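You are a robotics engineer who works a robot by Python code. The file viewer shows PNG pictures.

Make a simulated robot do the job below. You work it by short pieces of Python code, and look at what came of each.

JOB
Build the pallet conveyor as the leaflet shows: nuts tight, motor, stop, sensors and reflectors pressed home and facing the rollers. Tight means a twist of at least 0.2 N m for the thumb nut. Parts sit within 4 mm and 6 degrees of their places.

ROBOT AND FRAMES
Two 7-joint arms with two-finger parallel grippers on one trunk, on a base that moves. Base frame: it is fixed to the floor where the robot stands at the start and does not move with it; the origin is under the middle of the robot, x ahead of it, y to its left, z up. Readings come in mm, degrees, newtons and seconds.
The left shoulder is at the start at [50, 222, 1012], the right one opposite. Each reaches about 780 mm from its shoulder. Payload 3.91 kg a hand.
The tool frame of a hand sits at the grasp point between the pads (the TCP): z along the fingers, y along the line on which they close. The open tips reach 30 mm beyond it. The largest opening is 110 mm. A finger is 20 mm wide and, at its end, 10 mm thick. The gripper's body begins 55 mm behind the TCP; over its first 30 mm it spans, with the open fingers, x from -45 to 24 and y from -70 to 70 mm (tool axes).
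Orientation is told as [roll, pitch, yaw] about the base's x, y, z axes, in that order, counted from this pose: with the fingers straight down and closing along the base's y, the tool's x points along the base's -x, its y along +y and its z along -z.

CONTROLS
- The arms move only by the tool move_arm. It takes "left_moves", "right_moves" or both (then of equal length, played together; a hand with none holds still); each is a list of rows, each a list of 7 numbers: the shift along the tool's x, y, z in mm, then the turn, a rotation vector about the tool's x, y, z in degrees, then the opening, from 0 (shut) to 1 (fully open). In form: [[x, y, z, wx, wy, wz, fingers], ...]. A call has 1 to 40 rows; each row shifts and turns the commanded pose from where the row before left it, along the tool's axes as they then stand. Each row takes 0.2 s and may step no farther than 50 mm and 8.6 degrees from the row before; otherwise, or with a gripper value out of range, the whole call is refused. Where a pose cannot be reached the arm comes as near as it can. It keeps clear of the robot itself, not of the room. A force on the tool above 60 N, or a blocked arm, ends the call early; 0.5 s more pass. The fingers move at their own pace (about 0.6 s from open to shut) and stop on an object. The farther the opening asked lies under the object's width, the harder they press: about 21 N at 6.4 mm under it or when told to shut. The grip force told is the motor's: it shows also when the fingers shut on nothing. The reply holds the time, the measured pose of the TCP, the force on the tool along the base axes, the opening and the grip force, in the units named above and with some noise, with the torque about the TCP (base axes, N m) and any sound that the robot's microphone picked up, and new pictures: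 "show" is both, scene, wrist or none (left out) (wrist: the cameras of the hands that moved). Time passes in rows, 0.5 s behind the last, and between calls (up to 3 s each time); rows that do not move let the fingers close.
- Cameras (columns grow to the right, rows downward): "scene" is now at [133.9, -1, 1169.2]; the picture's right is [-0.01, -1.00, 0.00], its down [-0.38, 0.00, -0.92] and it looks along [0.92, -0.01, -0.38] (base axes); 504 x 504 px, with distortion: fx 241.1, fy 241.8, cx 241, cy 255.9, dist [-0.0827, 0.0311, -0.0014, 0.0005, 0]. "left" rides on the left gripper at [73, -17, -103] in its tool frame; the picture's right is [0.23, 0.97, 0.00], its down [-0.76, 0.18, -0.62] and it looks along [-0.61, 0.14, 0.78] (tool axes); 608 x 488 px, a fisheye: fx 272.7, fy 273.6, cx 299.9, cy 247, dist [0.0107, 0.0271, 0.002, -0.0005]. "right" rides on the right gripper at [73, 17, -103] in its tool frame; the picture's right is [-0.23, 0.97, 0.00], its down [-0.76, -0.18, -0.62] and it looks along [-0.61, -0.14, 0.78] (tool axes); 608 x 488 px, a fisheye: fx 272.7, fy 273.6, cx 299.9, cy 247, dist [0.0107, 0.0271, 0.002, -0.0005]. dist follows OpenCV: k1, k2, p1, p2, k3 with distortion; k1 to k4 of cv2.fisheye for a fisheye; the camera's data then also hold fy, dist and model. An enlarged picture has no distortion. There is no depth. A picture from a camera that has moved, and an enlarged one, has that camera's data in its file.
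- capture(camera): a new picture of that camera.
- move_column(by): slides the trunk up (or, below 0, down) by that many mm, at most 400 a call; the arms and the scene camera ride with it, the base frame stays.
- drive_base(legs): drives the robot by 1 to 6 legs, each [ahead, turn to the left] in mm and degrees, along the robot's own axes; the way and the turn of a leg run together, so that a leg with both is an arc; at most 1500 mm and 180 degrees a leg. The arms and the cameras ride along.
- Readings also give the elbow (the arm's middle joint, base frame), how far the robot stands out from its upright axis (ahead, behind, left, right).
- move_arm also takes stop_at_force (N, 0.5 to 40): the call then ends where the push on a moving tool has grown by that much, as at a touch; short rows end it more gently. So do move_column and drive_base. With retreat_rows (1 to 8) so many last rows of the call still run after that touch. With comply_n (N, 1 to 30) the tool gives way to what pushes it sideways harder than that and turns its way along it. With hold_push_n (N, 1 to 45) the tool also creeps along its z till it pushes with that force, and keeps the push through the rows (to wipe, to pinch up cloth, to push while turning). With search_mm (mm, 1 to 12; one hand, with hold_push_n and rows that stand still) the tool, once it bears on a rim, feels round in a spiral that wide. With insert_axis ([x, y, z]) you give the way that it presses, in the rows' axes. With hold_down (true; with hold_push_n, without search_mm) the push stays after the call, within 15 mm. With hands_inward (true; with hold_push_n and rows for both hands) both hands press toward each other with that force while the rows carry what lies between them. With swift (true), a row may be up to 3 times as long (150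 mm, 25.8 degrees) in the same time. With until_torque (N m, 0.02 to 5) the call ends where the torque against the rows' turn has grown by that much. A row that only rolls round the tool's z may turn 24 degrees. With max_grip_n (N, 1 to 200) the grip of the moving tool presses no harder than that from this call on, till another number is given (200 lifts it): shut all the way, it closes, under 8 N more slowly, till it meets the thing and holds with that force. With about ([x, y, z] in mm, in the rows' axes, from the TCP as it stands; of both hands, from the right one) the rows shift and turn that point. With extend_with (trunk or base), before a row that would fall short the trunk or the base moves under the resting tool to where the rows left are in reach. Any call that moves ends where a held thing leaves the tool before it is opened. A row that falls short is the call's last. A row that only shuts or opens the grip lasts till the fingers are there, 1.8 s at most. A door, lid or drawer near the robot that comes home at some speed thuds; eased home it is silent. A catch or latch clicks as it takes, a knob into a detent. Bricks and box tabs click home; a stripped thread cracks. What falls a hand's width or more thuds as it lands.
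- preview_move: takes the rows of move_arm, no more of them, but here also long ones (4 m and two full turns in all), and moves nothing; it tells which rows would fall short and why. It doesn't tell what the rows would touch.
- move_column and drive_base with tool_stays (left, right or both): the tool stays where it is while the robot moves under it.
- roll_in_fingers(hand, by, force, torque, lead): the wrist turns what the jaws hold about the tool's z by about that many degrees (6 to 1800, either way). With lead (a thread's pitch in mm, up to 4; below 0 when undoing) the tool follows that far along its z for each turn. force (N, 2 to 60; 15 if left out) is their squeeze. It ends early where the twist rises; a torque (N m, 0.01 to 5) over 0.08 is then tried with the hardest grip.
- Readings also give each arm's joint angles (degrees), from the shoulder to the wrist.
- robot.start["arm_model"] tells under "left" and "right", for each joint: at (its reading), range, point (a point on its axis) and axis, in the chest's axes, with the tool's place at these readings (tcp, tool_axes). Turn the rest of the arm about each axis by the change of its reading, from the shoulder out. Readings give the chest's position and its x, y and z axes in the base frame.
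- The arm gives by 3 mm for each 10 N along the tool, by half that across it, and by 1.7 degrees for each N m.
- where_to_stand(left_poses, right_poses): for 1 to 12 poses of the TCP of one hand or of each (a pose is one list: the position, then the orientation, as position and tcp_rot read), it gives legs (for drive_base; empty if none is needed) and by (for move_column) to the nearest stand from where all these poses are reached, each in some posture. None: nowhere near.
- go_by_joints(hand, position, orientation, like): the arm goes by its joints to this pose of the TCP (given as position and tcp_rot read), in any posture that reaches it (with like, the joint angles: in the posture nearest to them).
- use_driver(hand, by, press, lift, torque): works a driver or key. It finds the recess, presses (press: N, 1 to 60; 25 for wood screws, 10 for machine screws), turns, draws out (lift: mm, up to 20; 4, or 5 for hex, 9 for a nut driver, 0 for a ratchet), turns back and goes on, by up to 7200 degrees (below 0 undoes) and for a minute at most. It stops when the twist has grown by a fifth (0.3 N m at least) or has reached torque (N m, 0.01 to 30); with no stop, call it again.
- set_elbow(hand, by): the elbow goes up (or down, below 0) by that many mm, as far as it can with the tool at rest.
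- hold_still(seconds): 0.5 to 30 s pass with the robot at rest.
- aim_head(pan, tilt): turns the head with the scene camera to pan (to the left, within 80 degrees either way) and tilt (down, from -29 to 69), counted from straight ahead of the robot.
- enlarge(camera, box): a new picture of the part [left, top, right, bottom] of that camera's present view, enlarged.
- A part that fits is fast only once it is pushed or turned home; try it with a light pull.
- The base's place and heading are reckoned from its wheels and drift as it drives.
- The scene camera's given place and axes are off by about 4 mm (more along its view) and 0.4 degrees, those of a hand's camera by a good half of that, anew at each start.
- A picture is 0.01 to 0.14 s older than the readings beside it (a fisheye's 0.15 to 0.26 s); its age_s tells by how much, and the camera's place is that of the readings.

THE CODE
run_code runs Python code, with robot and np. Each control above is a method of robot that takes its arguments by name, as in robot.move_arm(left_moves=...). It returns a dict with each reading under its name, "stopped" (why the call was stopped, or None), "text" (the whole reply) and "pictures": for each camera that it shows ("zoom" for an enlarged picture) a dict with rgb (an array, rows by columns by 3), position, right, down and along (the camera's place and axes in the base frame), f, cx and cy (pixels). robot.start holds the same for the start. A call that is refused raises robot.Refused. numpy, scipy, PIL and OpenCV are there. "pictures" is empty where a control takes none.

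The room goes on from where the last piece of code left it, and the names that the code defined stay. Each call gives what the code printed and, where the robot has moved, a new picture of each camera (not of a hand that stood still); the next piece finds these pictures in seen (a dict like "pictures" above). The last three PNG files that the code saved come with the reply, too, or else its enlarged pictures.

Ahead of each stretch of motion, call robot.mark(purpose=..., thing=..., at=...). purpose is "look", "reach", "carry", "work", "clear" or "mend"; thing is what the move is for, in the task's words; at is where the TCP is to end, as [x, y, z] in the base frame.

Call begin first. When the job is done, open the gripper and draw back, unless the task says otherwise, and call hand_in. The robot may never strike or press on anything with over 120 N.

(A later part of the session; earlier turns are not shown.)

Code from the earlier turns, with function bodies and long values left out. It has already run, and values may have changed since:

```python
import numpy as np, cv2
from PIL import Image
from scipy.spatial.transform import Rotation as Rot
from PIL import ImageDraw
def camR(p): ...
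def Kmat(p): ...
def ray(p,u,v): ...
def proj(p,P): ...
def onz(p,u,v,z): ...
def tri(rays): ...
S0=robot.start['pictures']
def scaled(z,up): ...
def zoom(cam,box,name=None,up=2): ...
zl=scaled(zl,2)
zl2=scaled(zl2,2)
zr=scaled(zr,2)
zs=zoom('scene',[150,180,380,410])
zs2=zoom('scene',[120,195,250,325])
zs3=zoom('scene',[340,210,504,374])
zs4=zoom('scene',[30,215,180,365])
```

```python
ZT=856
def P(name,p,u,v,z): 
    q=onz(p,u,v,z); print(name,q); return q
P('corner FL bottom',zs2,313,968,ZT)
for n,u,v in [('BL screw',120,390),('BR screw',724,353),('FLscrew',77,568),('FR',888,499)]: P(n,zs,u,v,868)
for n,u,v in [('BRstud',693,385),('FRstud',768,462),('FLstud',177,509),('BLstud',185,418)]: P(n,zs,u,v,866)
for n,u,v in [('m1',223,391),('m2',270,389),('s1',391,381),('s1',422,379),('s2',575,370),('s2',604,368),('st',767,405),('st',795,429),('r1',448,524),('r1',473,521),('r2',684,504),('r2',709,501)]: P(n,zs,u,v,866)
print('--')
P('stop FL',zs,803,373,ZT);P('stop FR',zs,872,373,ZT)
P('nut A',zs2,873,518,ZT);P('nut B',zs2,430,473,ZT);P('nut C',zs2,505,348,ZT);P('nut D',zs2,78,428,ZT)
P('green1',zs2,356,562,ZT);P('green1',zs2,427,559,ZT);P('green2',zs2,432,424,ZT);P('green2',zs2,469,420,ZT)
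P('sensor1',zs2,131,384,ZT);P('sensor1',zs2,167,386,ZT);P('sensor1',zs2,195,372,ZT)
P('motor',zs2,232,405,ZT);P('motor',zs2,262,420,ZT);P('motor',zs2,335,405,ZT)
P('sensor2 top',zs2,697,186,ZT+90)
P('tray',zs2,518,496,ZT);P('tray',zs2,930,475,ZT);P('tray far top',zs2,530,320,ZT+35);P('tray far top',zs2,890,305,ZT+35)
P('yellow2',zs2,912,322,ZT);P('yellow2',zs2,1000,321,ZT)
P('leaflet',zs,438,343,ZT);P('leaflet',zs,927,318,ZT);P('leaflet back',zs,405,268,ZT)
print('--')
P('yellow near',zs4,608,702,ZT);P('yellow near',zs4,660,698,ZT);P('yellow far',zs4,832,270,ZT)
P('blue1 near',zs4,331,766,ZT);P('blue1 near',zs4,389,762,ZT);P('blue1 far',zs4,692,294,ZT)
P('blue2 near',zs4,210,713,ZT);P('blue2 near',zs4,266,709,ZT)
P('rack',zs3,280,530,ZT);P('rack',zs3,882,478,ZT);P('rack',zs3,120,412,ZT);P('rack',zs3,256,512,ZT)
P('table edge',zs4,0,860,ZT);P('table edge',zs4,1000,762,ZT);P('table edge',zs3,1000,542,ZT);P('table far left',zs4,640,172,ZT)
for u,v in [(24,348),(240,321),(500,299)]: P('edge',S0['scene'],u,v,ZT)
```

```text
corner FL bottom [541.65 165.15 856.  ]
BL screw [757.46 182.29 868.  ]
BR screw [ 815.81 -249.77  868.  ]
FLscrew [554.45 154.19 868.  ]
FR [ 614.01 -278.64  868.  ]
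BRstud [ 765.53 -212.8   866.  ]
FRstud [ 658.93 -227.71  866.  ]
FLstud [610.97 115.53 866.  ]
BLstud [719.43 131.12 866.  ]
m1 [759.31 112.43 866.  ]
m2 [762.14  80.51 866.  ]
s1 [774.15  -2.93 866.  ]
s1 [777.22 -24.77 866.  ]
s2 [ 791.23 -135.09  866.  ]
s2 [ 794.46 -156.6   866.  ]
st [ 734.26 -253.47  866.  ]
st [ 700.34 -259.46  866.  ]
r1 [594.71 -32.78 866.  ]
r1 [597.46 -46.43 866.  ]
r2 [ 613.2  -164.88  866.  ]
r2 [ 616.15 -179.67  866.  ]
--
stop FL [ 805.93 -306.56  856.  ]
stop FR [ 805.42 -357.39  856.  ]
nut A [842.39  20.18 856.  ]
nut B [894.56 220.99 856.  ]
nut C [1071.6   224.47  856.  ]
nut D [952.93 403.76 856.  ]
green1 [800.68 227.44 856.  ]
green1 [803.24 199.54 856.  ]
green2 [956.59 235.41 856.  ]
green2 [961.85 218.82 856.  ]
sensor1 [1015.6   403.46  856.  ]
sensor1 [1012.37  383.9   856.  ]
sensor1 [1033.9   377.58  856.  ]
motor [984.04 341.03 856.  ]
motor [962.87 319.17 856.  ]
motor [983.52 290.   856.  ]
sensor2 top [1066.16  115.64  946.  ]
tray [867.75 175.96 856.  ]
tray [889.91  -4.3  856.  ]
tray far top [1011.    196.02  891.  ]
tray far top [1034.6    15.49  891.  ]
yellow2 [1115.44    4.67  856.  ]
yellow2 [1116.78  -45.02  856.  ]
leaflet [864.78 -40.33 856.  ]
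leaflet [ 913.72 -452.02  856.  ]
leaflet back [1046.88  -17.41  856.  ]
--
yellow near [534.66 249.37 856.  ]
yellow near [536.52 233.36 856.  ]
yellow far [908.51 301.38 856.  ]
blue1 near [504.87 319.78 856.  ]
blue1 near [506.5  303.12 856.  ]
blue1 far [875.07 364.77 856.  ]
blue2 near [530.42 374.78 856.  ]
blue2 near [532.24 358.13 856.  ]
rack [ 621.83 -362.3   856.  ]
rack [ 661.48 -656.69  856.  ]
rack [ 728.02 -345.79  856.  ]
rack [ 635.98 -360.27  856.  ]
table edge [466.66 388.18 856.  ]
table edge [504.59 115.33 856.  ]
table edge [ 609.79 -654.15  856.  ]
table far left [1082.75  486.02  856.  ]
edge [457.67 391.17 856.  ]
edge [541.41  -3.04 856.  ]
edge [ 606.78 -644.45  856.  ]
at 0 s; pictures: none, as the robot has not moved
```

```python
def wts(**k):
    try:
        r=robot.where_to_stand(**k); print(r['text'])
    except robot.Refused as e: print('refused',e)
print('plate');wts(left_poses=[[690,-50,900,0,0,8]])
print('sensor2');wts(left_poses=[[1066,115,935,0,0,8]])
print('nutC');wts(left_poses=[[1071,224,880,0,0,8]])
print('nutC tilt');wts(left_poses=[[1071,224,880,0,-30,8]])
print('yellow2');wts(left_poses=[[1148,-180,880,0,0,98]])
print('yellow2 r');wts(right_poses=[[1148,-180,880,0,0,98]])
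print('yellow2 end');wts(left_poses=[[1122,-10,880,0,0,98]])
print('yellow2 end tilt');wts(left_poses=[[1122,-10,880,0,-40,8]])
zoom('scene',[195,205,265,275],'a.png');zoom('scene',[125,210,195,280],'b.png');zoom('scene',[0,130,250,380],'c.png')
```

```text
plate
legs: [[0.0, -18.4], [237.2, 0.0], [0.0, 18.4]]
by: 0.0
sensor2
legs: [[0.0, 14.0], [309.2, 0.0], [0.0, -74.0]]
by: 100.0
nutC
legs: None
by: None
nutC tilt
legs: [[0.0, 14.0], [309.2, 0.0], [0.0, -74.0]]
by: 0.0
yellow2
legs: None
by: None
yellow2 r
legs: [[0.0, -38.7], [480.2, 0.0], [0.0, 128.7]]
by: 100.0
yellow2 end
legs: None
by: None
yellow2 end tilt
legs: [[0.0, -38.7], [480.2, 0.0], [0.0, 8.7]]
by: 0.0
at 0 s; pictures: scene, a.png, b.png, c.png
```

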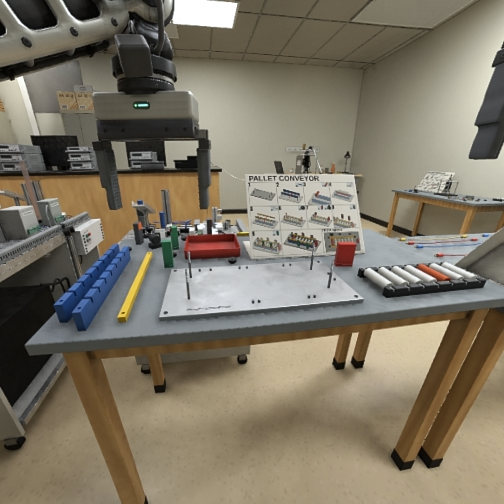

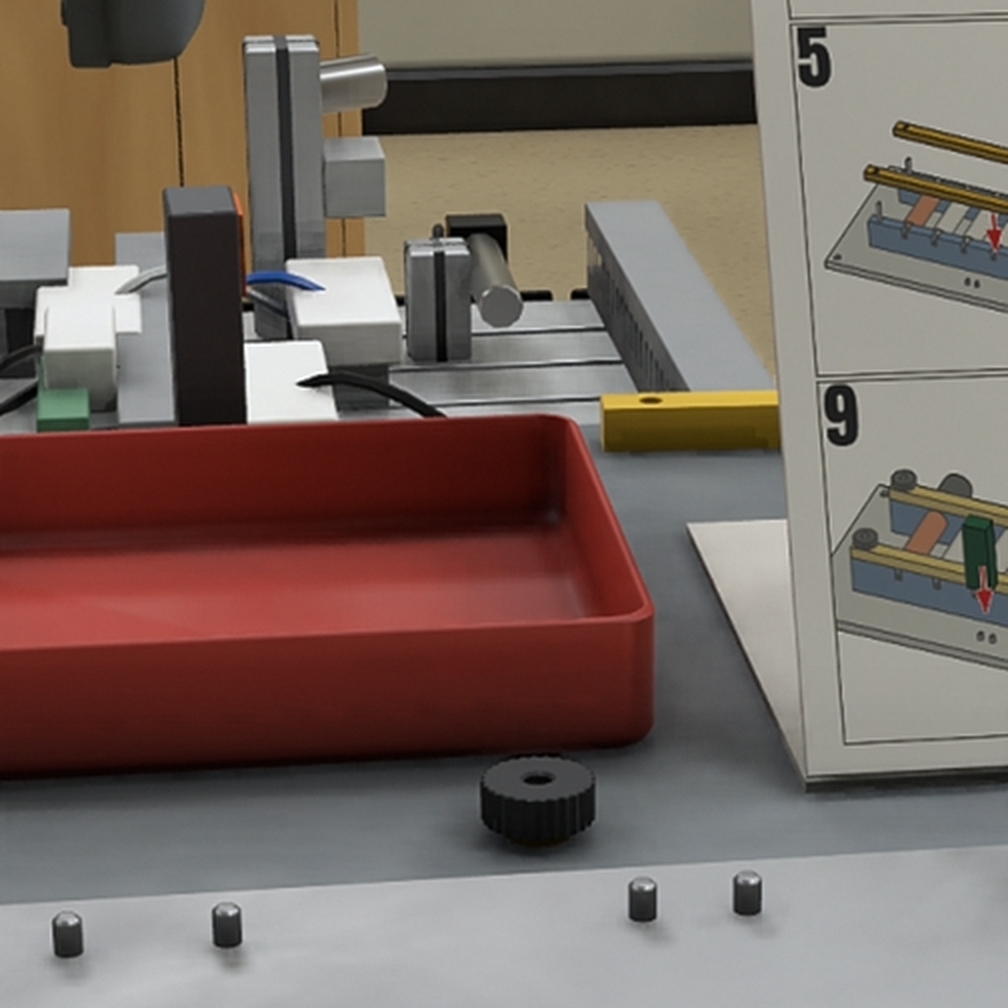

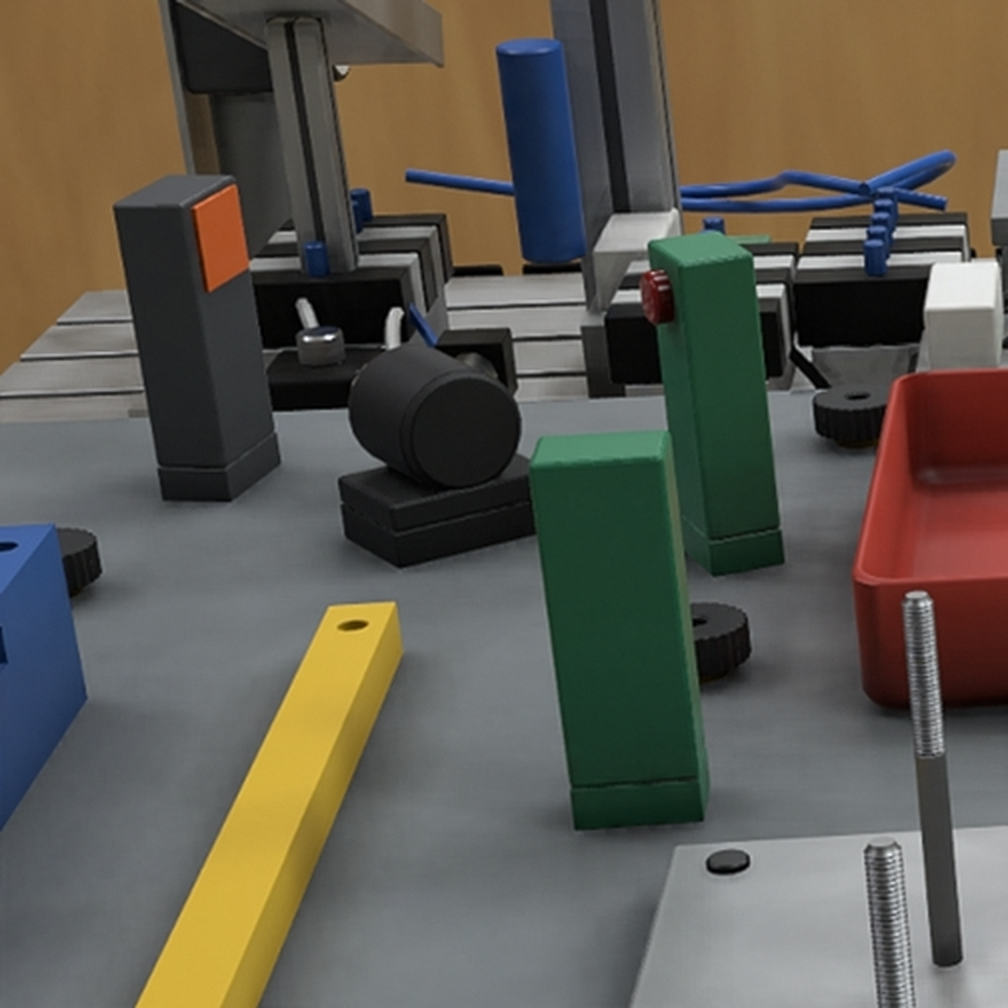

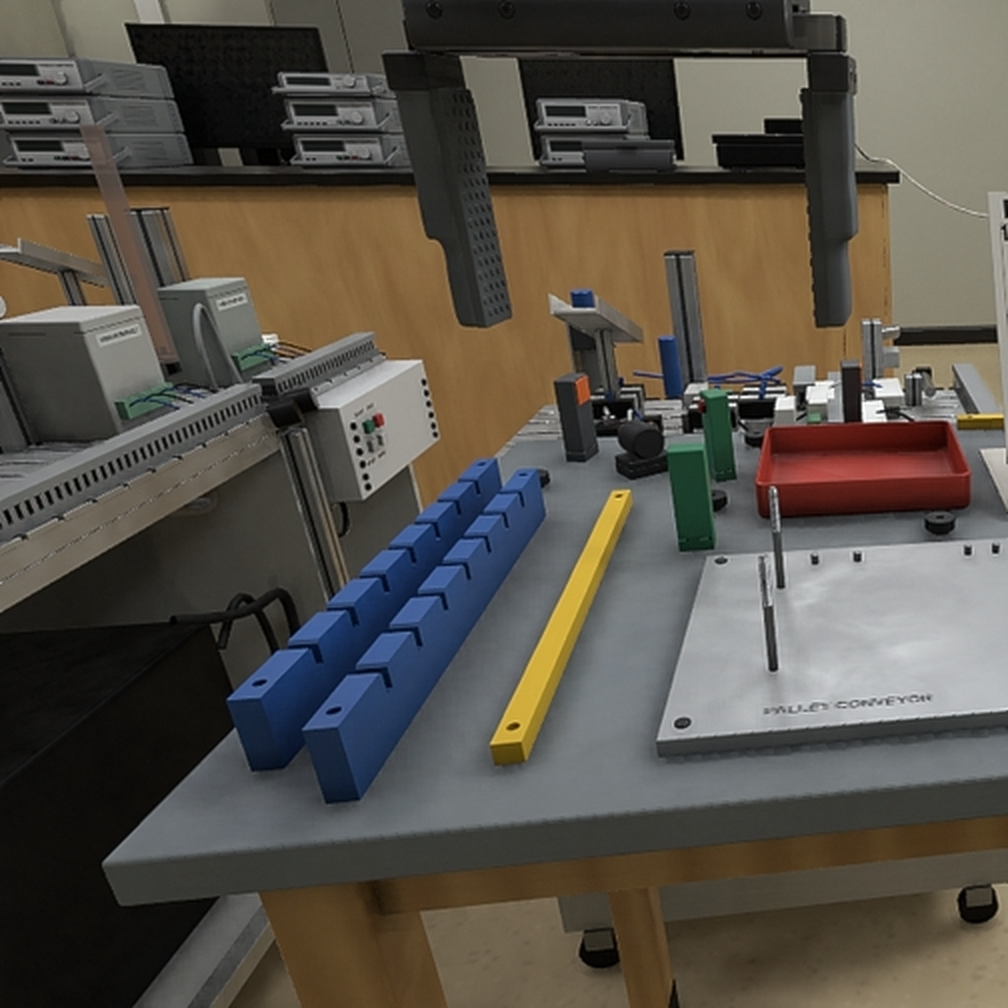

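```python
AM=robot.start['arm_model']
R0=np.diag([-1.,1,-1])
def Rtool(rpy): return Rot.from_euler('xyz',rpy,degrees=True).as_matrix()@R0
def rpy_of(R): return Rot.from_matrix(R@R0.T).as_euler('xyz',degrees=True)
def rodr(a,t):
    K=np.array([[0,-a[2],a[1]],[a[2],0,-a[0]],[-a[1],a[0],0]]); return np.eye(3)+np.sin(t)*K+(1-np.cos(t))*K@K
for h in AM:
    m=AM[h]; m['A']=np.array(m['axis']);m['A']/=np.linalg.norm(m['A'],axis=1)[:,None]; m['P']=np.array(m['point']); m['q0']=np.array(m['at']); m['lim']=np.array(m['range'])
    U,S,Vt=np.linalg.svd(np.array(m['tool_axes']).T); m['Rt']=U@Vt
def fk(h,q,full=False):
    m=AM[h]; R=np.eye(3);t=np.zeros(3); pts=[];axs=[]
    for i in range(7):
        pts.append(R@m['P'][i]+t);axs.append(R@m['A'][i])
        Ri=rodr(m['A'][i],np.radians(q[i]-m['q0'][i])); t=R@(m['P'][i]-Ri@m['P'][i])+t; R=R@Ri
    p=R@np.array(m['tcp'])+t; Rr=R@m['Rt']
    return (p,Rr,np.array(pts),np.array(axs)) if full else (p,Rr)
def ik(h,p,R,q0,it=60,center=0.0):
    m=AM[h];q=np.array(q0,float);lo,hi=m['lim'].T
    for k in range(it):
        pp,RR,pts,axs=fk(h,q,True)
        e=np.r_[(p-pp)/200,Rot.from_matrix(R@RR.T).as_rotvec()]
        if np.linalg.norm(e)<1e-4 and (center==0 or k>it-10): break
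        J=np.r_[np.cross(axs,pp-pts).T/200,axs.T]
        free=np.ones(7)
        for _ in range(3):
            Jf=J*free
            Jp=Jf.T@np.linalg.inv(Jf@Jf.T+1e-3*np.eye(6))
            dq=Jp@e
            if center and k<it-15:
                x=(q-(lo+hi)/2)/((hi-lo)/2); dq+=(np.eye(7)-Jp@Jf)@(-center*x**5)*free
            bad=((q>=hi-1e-6)&(dq>0))|((q<=lo+1e-6)&(dq<0))
            if not bad.any(): break
            free[bad]=0
        dq=np.degrees(dq); s=np.abs(dq).max()
        if s>15:dq*=15/s
        q=np.clip(q+dq,lo,hi)
    pp,RR=fk(h,q)
    return q,np.linalg.norm(p-pp),np.degrees(Rot.from_matrix(R@RR.T).magnitude())
def Rz(a): return Rot.from_euler('z',a,degrees=True).as_matrix()
C0=np.array([685.4,-48,0]);TH=8.0
def T2B(u,v,z): return C0+Rz(TH)@np.array([u,v,z],float)
def B2T(p): return Rz(TH).T@(np.array(p,float)-C0)
def test(h,stand,poses,q0=None):
    su,sv,hd,cz=stand; q=AM[h]['q0'] if q0 is None else q0
    for n,(u,v,z,yaw,*tl) in poses:
        p=Rz(hd).T@(np.array([u-su,v-sv,z-cz])); R=Rz(-hd)@(Rot.from_euler('y',tl[0],degrees=True).as_matrix() if tl else np.eye(3))@Rtool([0,0,yaw])
        q,e,a=ik(h,p,R,q,center=0.5); el=Rz(hd)@fk(h,q,True)[2][3]+[su,sv,cz]
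        print(f'{n:10s}',np.round(q),round(e,1),round(a,1),'elbow',np.round(el))
    return q
st=(-342,80,0,1160)
test('left',st,[('rail',(60,382,905,0)),('mid',(60,200,1000,-45)),('back',(54,0,1000,-90)),('back',(54,0,915,-90)),('front',(-54,0,915,-90)),('rail',(60,382,905,0)),('mid',(60,200,1000,45)),('back',(54,0,1000,90)),('back',(54,0,915,90)),('front',(-54,0,915,90))])
test('right',st,[('r0',(-46,-320,900,0)),('r7',(-46,-578,900,0)),('p',(0,132,930,0)),('p',(0,-132,930,0))])
for u,v in [(340,12),(417,5)]: print(onz(S0['right'],u,v,30))
print(onz(S0['left'],325,3,200))
# leaflet top corners: on the vertical planes through its side edges
zlf=zoom('scene',[240,165,370,265],up=1)
for (u,v),vv in [((20,100),-17),((440,99),-432)]:
    o,d=ray(zlf,u,v); o=B2T(o); d=Rz(TH).T@d; print(o+d*(vv-o[1])/d[1])
print(B2T(onz(zlf,45,423,ZT)),B2T(onz(zlf,481,400,ZT)),B2T(onz(zlf,10,355,ZT)))
```

```text
rail       [  80.   67.  -91.  110.  -97.   82. -136.] 0.0 0.0 elbow [-157.  567. 1137.]
mid        [ 100.   37.  -97.  110.  -82.   87. -153.] 0.0 0.0 elbow [ -47.  468. 1203.]
back       [  97.   10.  -94.   89.  -83.   87. -172.] 63.0 19.9 elbow [   2.  336. 1197.]
back       [  86.    9.  -94.   89. -100.   86. -172.] 63.5 17.8 elbow [   4.  328. 1137.]
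front      [  93.   -1. -103.  105.  -91.   77. -164.] 0.0 0.0 elbow [   5.  275. 1170.]
rail       [  80.   67.  -91.  110.  -97.   82. -136.] 0.0 0.0 elbow [-157.  567. 1137.]
mid        [ 103.   37. -100.  110.  -81.   85.  -63.] 0.0 0.0 elbow [ -49.  466. 1214.]
back       [103.  -0. -99.  85. -76.  82.  -7.] 0.0 0.0 elbow [  -2.  281. 1225.]
back       [  90.   -1. -101.   84.  -89.   79.   -6.] 0.0 0.0 elbow [   5.  280. 1157.]
front      [  92.   -1. -102.  105.  -91.   77.   16.] 0.0 0.0 elbow [   5.  275. 1168.]
r0         [ -35.   77.   27.  124. -104.   88. -153.] 0.0 0.0 elbow [-311. -434. 1103.]
r7         [ -66.   82.   54.   88. -106.   77. -172.] 34.9 19.0 elbow [-311. -439. 1139.]
p          [-66. 147.  62. 127. -84.  47. -92.] 100.1 20.1 elbow [ -51. -290. 1257.]
p          [ -51.  136.   34.  128.  -81.   54. -113.] 0.0 0.0 elbow [-109. -341. 1287.]
[113.03 -55.08  30.  ]
[115.49 285.25  30.  ]
[157.59 128.34 200.  ]
[ 294.79  -17.   1117.11]
[ 313.19 -432.   1113.08]
[177.34 -21.28 856.  ] [ 170.14 -433.08  856.  ] [363.04 -19.46 856.  ]
at 0 s; pictures: 031_zoom.png
```

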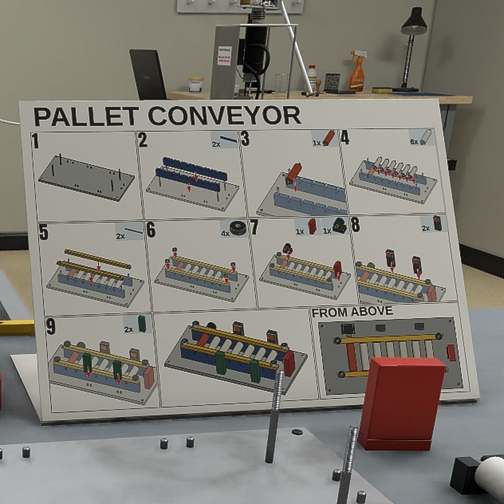

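```python
zoom('right',[300,0,460,160],'a.png');zoom('left',[260,0,380,120],'b.png')
def stand_of(r):
    if r['legs'] is None: return None
    x,y,h=robot_pose
    for a,t in r['legs']:
        if abs(t)<1e-6: x+=a*np.cos(np.radians(h));y+=a*np.sin(np.radians(h))
        else: h+=t
    return np.round(B2T([x,y,0])[:2]),round(h-TH,1),r['by']
robot_pose=robot.start['robot x, y, heading']
for v in (-300,-200,-100,0,100,200,300):
    for u in (380,440,480):
        r=robot.where_to_stand(left_poses=[list(T2B(u,v,890))+[0,0,8]])
        print(u,v,stand_of(r))
```

```text
380 -300 (array([-353., -280.]), -67.9, 0.0)
440 -300 None
480 -300 None
380 -200 (array([-353., -280.]), -67.9, 0.0)
440 -200 None
480 -200 None
380 -100 (array([-343., -206.]), -37.9, 0.0)
440 -100 None
480 -100 None
380 0 (array([-386.,   27.]), -67.9, 0.0)
440 0 None
480 0 None
380 100 (array([-375.,  101.]), -67.9, 0.0)
440 100 None
480 100 None
380 200 (array([-365.,  176.]), -67.9, 0.0)
440 200 None
480 200 None
380 300 (array([-365.,  176.]), -67.9, 0.0)
440 300 None
480 300 None
at 0 s; pictures: scene, a.png, b.png
```

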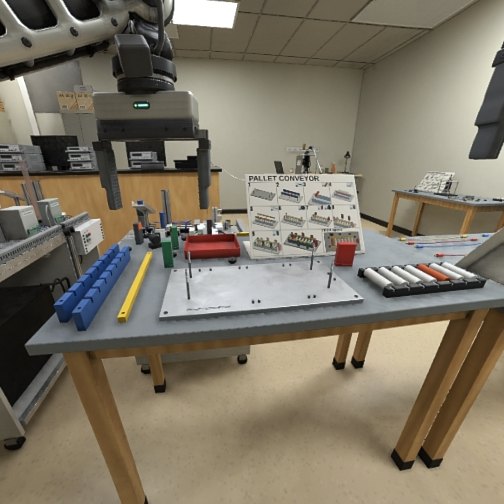

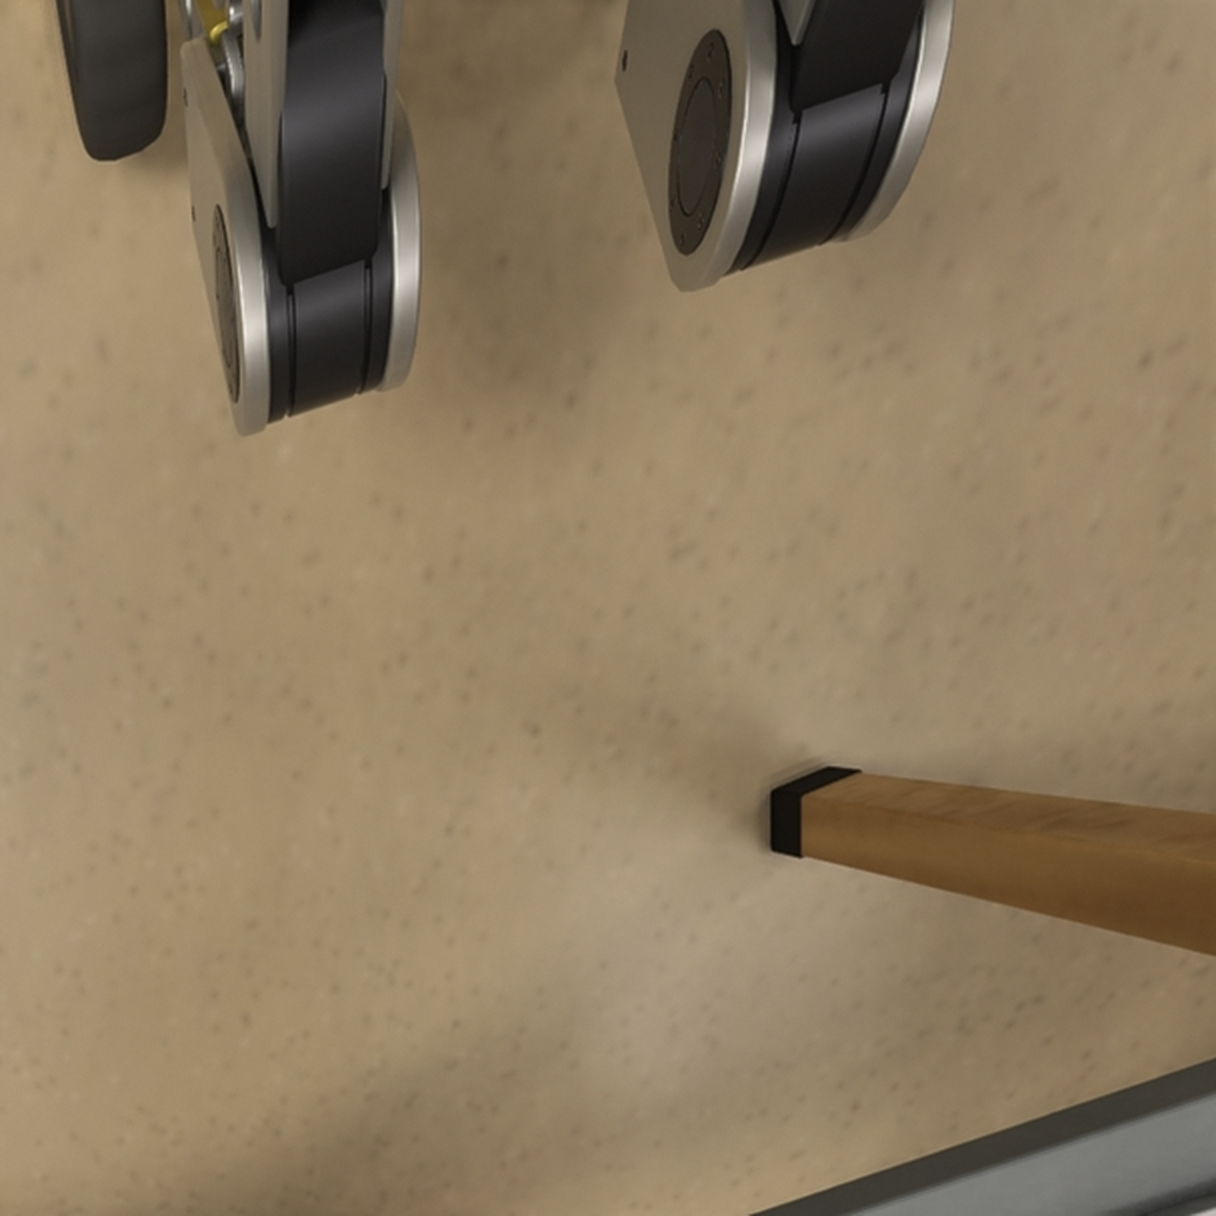

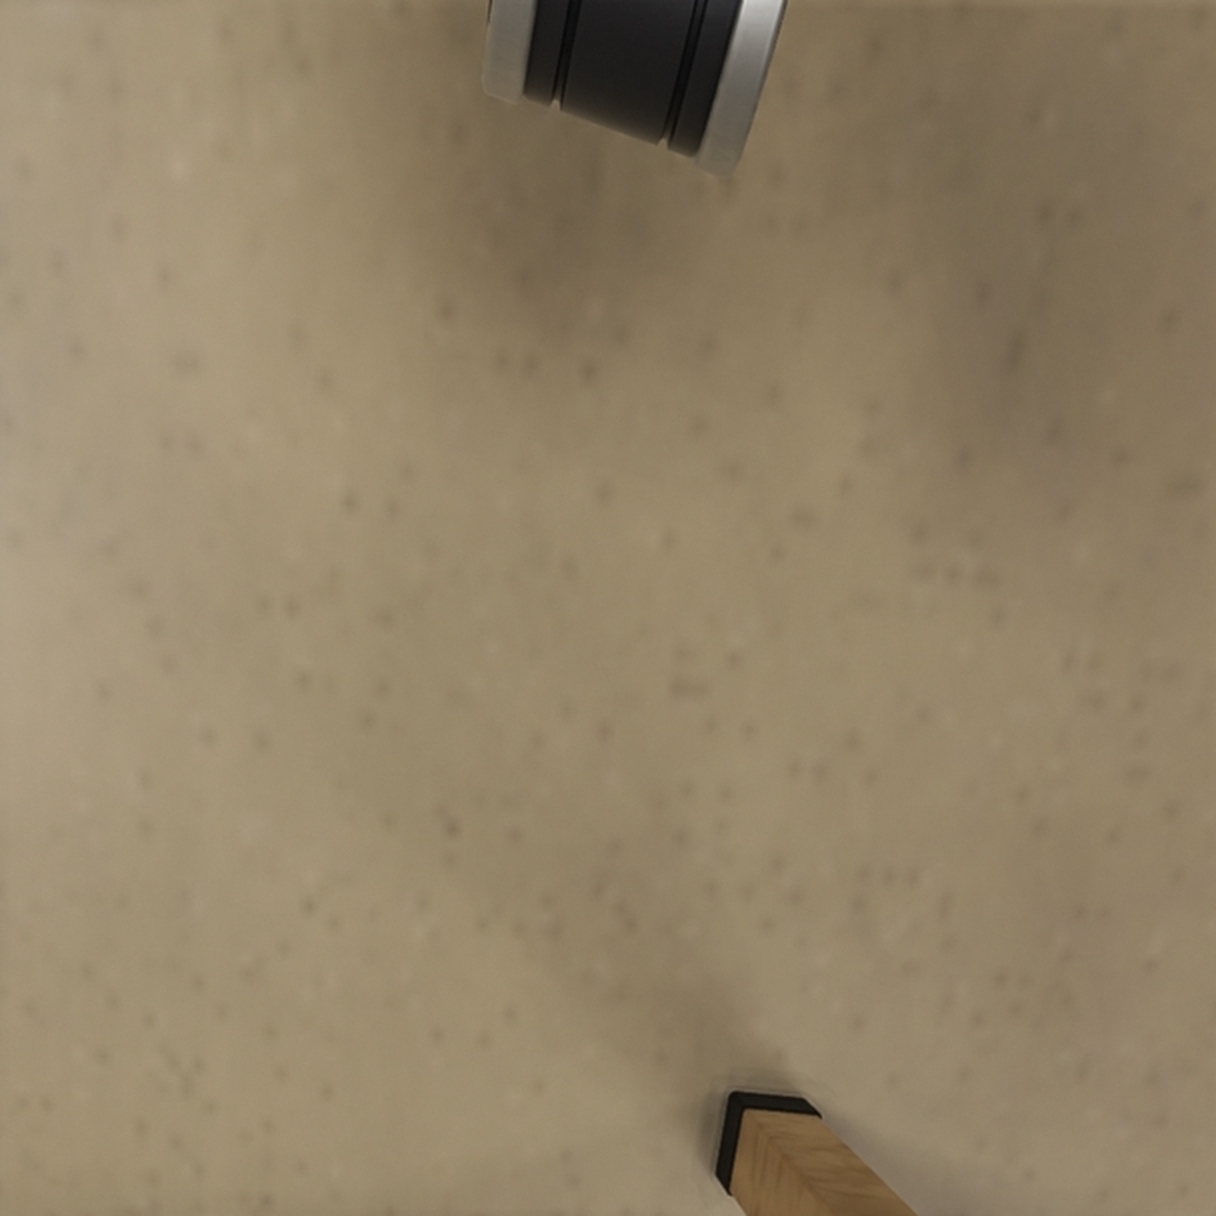

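```python
LOG=[]
def keep(r):
    global ST
    ST=dict(ST) if 'ST' in globals() else {}
    for k,v in r.items():
        if k not in('pictures','text'): ST[k]=v
    LOG.append({k:v for k,v in r.items() if k!='pictures'}); return r
keep(robot.start)
robot.mark(purpose='reach',thing='blue side rail',at=[690,335,1134])
r=keep(robot.drive_base(legs=[[157,0],[157,8]])); print(r['text'])
r=keep(robot.move_column(by=140,tool_stays='both')); print(r['text'])
robot.mark(purpose='look',thing='base plate and parts',at=list(r['left_position']))
r=keep(robot.aim_head(pan=0,tilt=52)); print(r['text'])
```

```text
time: 2.7
left_position: [743.2, 181.9, 1134.3]
left_tcp_rot: [-0.1, 0.0, 7.8]
left_ft_force: [0.3, -0.6, -0.2]
left_torque: [0.02, 0.02, 0.01]
left_finger_gap: 110.0
left_finger_force: 0.1
left_joint angles: [128.8, 18.3, -92.1, 62.3, -60.3, 115.2, -129.9]
left_elbow: [540.0, 341.6, 1193.8]
right_position: [712.0, -224.1, 1200.7]
right_tcp_rot: [0.1, 0.1, 7.8]
right_ft_force: [-0.1, 0.7, -0.8]
right_torque: [0.03, -0.01, 0.01]
right_finger_gap: 109.9
right_finger_force: 0.1
right_joint angles: [-14.9, 145.5, 43.5, 72.2, -39.2, 115.2, -156.1]
right_elbow: [488.5, -346.0, 1253.1]
trunk travel left (down, up): [-254.0, 228.0]
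robot x, y, heading: [312.6, 8.8, 7.8]
stands out: [502.0, 293.0, 361.0, 452.0]
chest position: [308.5, 10.5, 1013.5]
chest axes: [[0.9908, 0.1352, -0.0003], [-0.1352, 0.9908, -0.0001], [0.0002, 0.0001, 1.0]]
head pan, tilt: [-0.6, 22.4]
time: 5.4
left_position: [743.4, 182.0, 1133.8]
left_tcp_rot: [-0.1, 0.0, 7.8]
left_ft_force: [0.9, 0.3, -0.6]
left_torque: [0.0, 0.01, 0.01]
left_finger_gap: 110.0
left_finger_force: 0.1
left_joint angles: [117.8, 28.2, -96.8, 87.0, -65.9, 97.8, -121.0]
left_elbow: [554.8, 391.6, 1276.0]
right_position: [711.9, -224.1, 1198.0]
right_tcp_rot: [0.0, 0.0, 7.9]
right_ft_force: [-0.4, -0.6, -0.5]
right_torque: [0.0, -0.02, -0.03]
right_finger_gap: 109.9
right_finger_force: 0.1
right_joint angles: [-15.1, 132.4, 37.3, 101.7, -46.6, 95.0, -146.6]
right_elbow: [488.4, -404.6, 1349.8]
trunk travel left (down, up): [-394.0, 88.0]
robot x, y, heading: [312.8, 9.5, 8.0]
stands out: [500.0, 293.0, 410.0, 509.0]
chest position: [310.2, 10.4, 1151.1]
chest axes: [[0.9908, 0.1354, 0.0], [-0.1354, 0.9908, 0.0], [0.0, 0.0, 1.0]]
head pan, tilt: [-0.6, 22.4]
time: 6.7
left_position: [743.5, 181.9, 1134.4]
left_tcp_rot: [-0.1, 0.0, 7.8]
left_ft_force: [0.2, -0.8, -0.4]
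left_torque: [-0.01, -0.01, 0.01]
left_finger_gap: 110.0
left_finger_force: 0.0
left_joint angles: [117.9, 28.2, -96.8, 86.9, -65.8, 97.9, -121.0]
left_elbow: [555.3, 393.1, 1276.6]
right_position: [711.5, -224.7, 1198.3]
right_tcp_rot: [0.0, 0.0, 7.9]
right_ft_force: [-0.7, 0.1, -0.2]
right_torque: [0.02, -0.01, -0.05]
right_finger_gap: 109.9
right_finger_force: 0.0
right_joint angles: [-15.0, 132.5, 37.3, 101.6, -46.5, 95.1, -146.6]
right_elbow: [487.8, -401.2, 1349.7]
trunk travel left (down, up): [-394.0, 88.0]
robot x, y, heading: [312.8, 9.5, 8.0]
stands out: [500.0, 293.0, 410.0, 508.0]
chest position: [310.2, 10.4, 1151.1]
chest axes: [[0.9908, 0.1354, 0.0], [-0.1354, 0.9908, 0.0], [0.0, 0.0, 1.0]]
head pan, tilt: [0.0, 52.1]
at 7 s; pictures: scene, right, left
```

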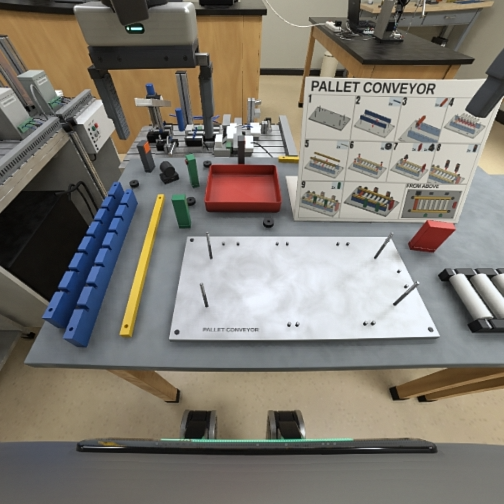

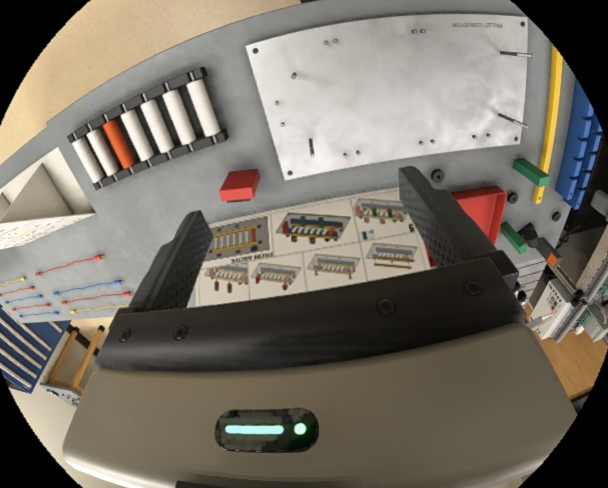

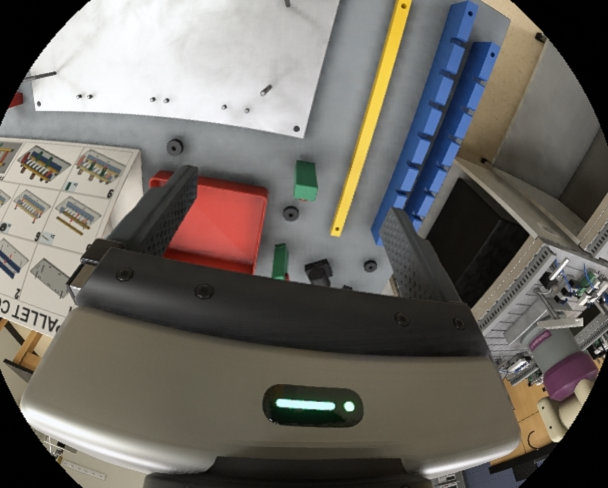

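```python
CUR={}
def cap(cam):
    r=robot.capture(camera=cam); p=r['pictures'][cam]; CUR[cam]=p; return p
def zoom_at(cam,P,half,minpx=None,name=None,up=1):
    p=CUR[cam]; c=proj(p,P)[0]; dist=np.linalg.norm(np.array(P)-p['position'])
    d=(np.array(P)-p['position'])/dist; a=np.cross(d,[0.3,0.2,1]);a/=np.linalg.norm(a);b=np.cross(d,a)
    h=np.abs(proj(p,[P+a*half,P-a*half,P+b*half,P-b*half])-c).max()
    H,W=p['rgb'].shape[:2]
    h=max(h,(minpx or W/6)/2); h=min(h,H/2-1)
    x0=np.clip(c[0]-h,0,W-2*h-1);y0=np.clip(c[1]-h,0,H-2*h-1)
    z=zoom(cam,[x0,y0,x0+2*h,y0+2*h],name,up); z['cam']=cam; return z
def ortho(p,P,half,res,th=None):
    th=TH if th is None else th
    hu,hv=(half,half) if np.isscalar(half) else half
    nu,nv=int(2*hu/res),int(2*hv/res)
    U,V=np.meshgrid(hu-(np.arange(nu)+.5)*res,hv-(np.arange(nv)+.5)*res,indexing='ij')
    W=np.array(P,float)+np.stack([U,V,0*U],-1).reshape(-1,3)@Rz(th).T
    m=proj(p,W).astype(np.float32).reshape(nu,nv,2)
    return cv2.remap(p['rgb'],m[...,0],m[...,1],cv2.INTER_CUBIC),W.reshape(nu,nv,3)
def montage(ims,cols,name,labels=None):
    h=max(i.shape[0] for i in ims);w=max(i.shape[1] for i in ims);rows=(len(ims)+cols-1)//cols
    M=Image.new('RGB',(cols*(w+3),rows*(h+3)))
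    d=ImageDraw.Draw(M)
    for k,i in enumerate(ims):
        M.paste(Image.fromarray(i),((k%cols)*(w+3),(k//cols)*(h+3)))
        if labels: d.text(((k%cols)*(w+3)+3,(k//cols)*(h+3)+2),str(labels[k]),fill=(255,0,255))
    M.save(name)
for c in('scene','left','right'): cap(c)
print({k:v for k,v in CUR['scene'].items() if k!='rgb'})
z=zoom('scene',[160,190,450,480],'a.png')
Z1={'plateL':zoom('scene',[165,215,305,355],'b.png'),'plateR':zoom('scene',[300,215,445,360],'c.png')}
```

```text
{'position': array([ 424.9,   26.4, 1263.3]), 'right': array([ 0.13, -0.99,  0.  ]), 'down': array([-0.78, -0.11, -0.61]), 'along': array([ 0.61,  0.08, -0.79]), 'f': 241.1, 'cx': 241.0, 'cy': 255.9, 'fy': 241.8, 'dist': array([-0.08,  0.03, -0.  ,  0.  ,  0.  ]), 'model': 'radial', 'age_s': 0.033}
at 7 s; pictures: a.png, b.png, c.png
```

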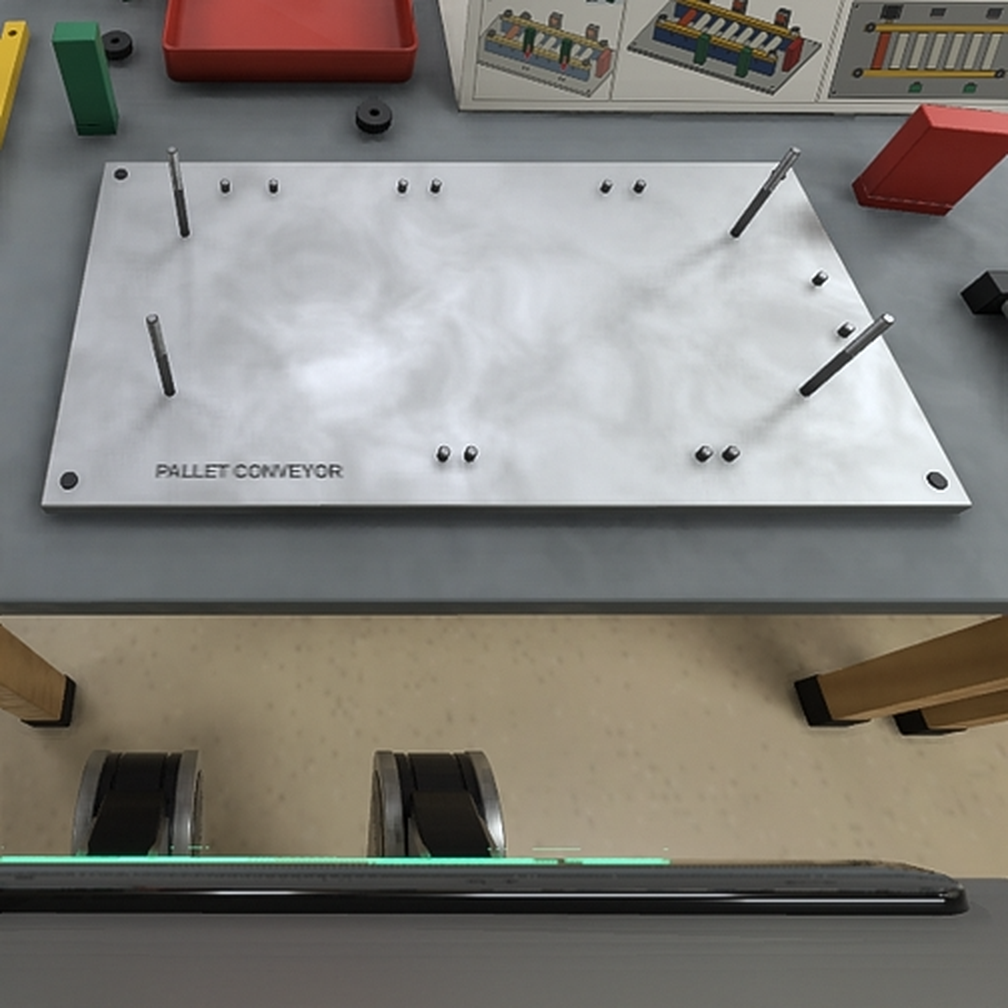

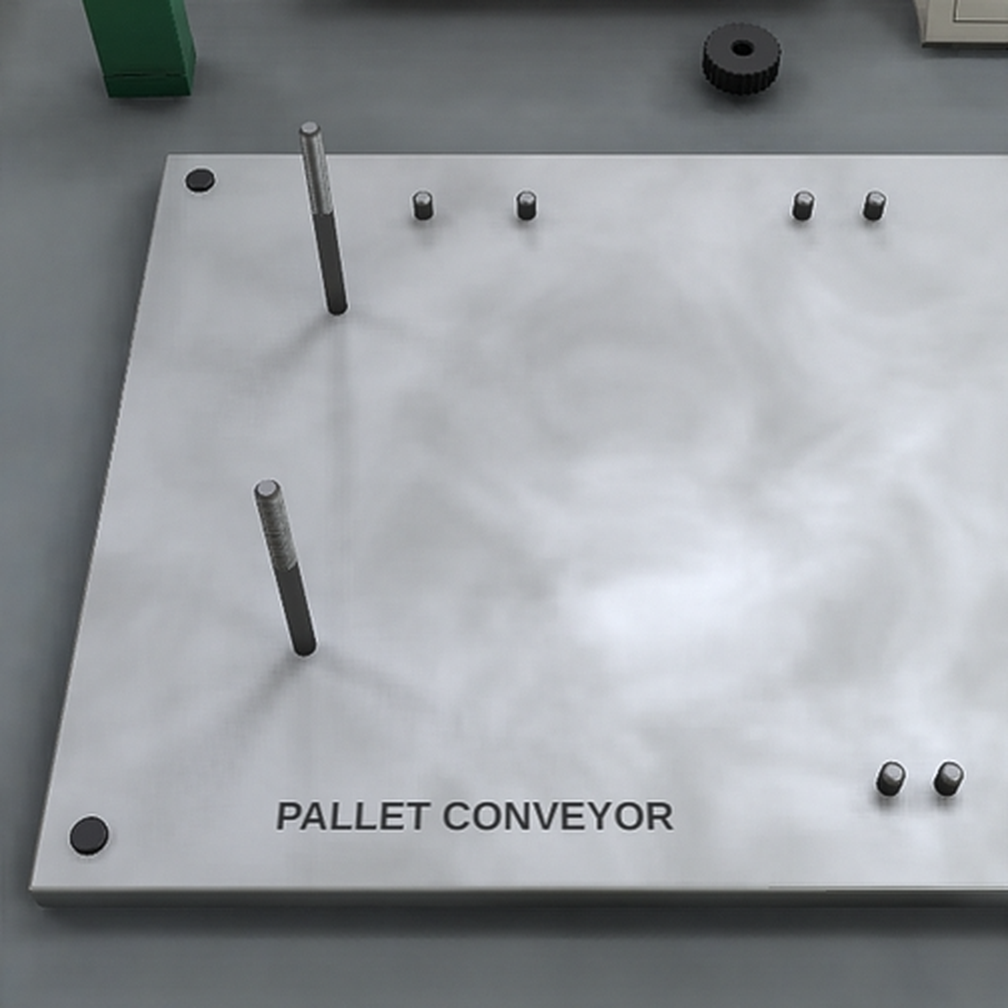

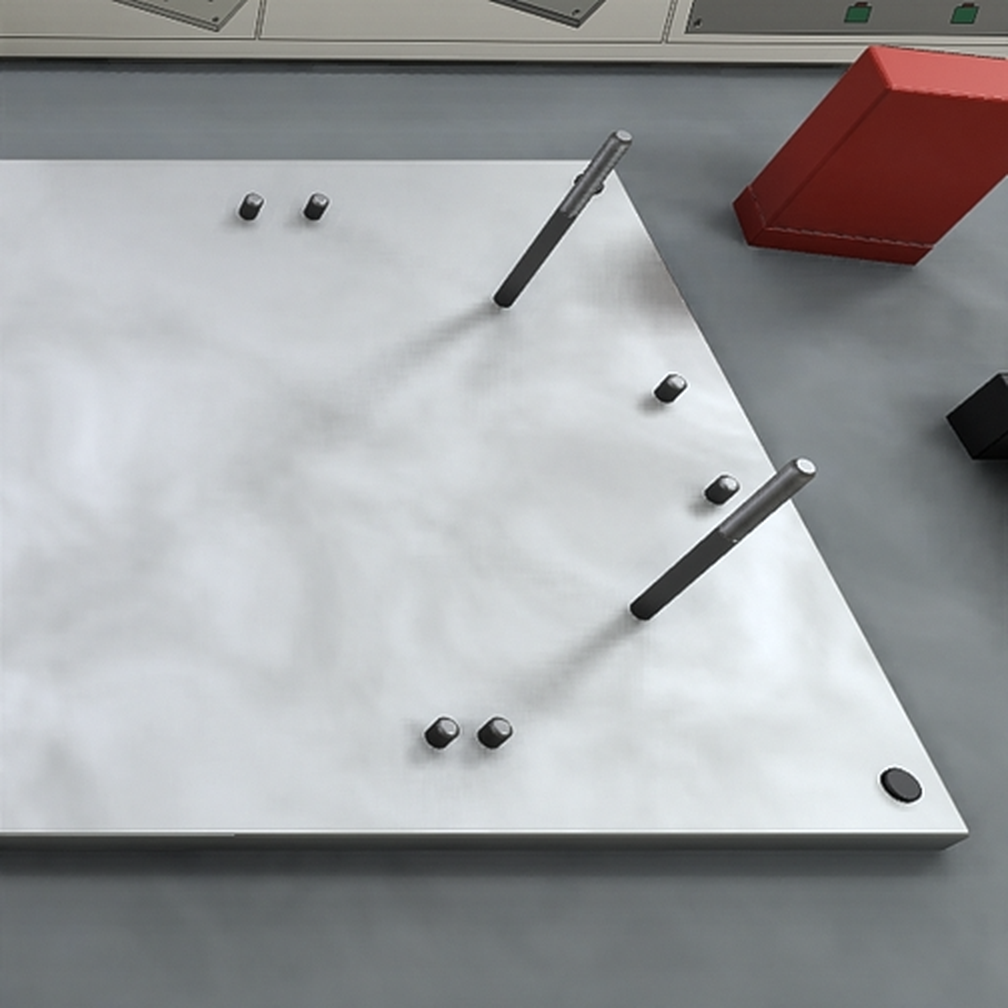

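```python
Z1['R1']=zoom('right',[235,20,385,190],'a.png');Z1['R2']=zoom('right',[390,0,550,160],'b.png');Z1['L1']=zoom('left',[140,0,330,170],'c.png')
print([Z1[k]['rgb'].shape for k in Z1])
```

```text
[(1008, 1008, 3), (1008, 1008, 3), (1216, 1216, 3), (1216, 1216, 3), (1216, 1216, 3)]
at 7 s; pictures: a.png, b.png, c.png
```

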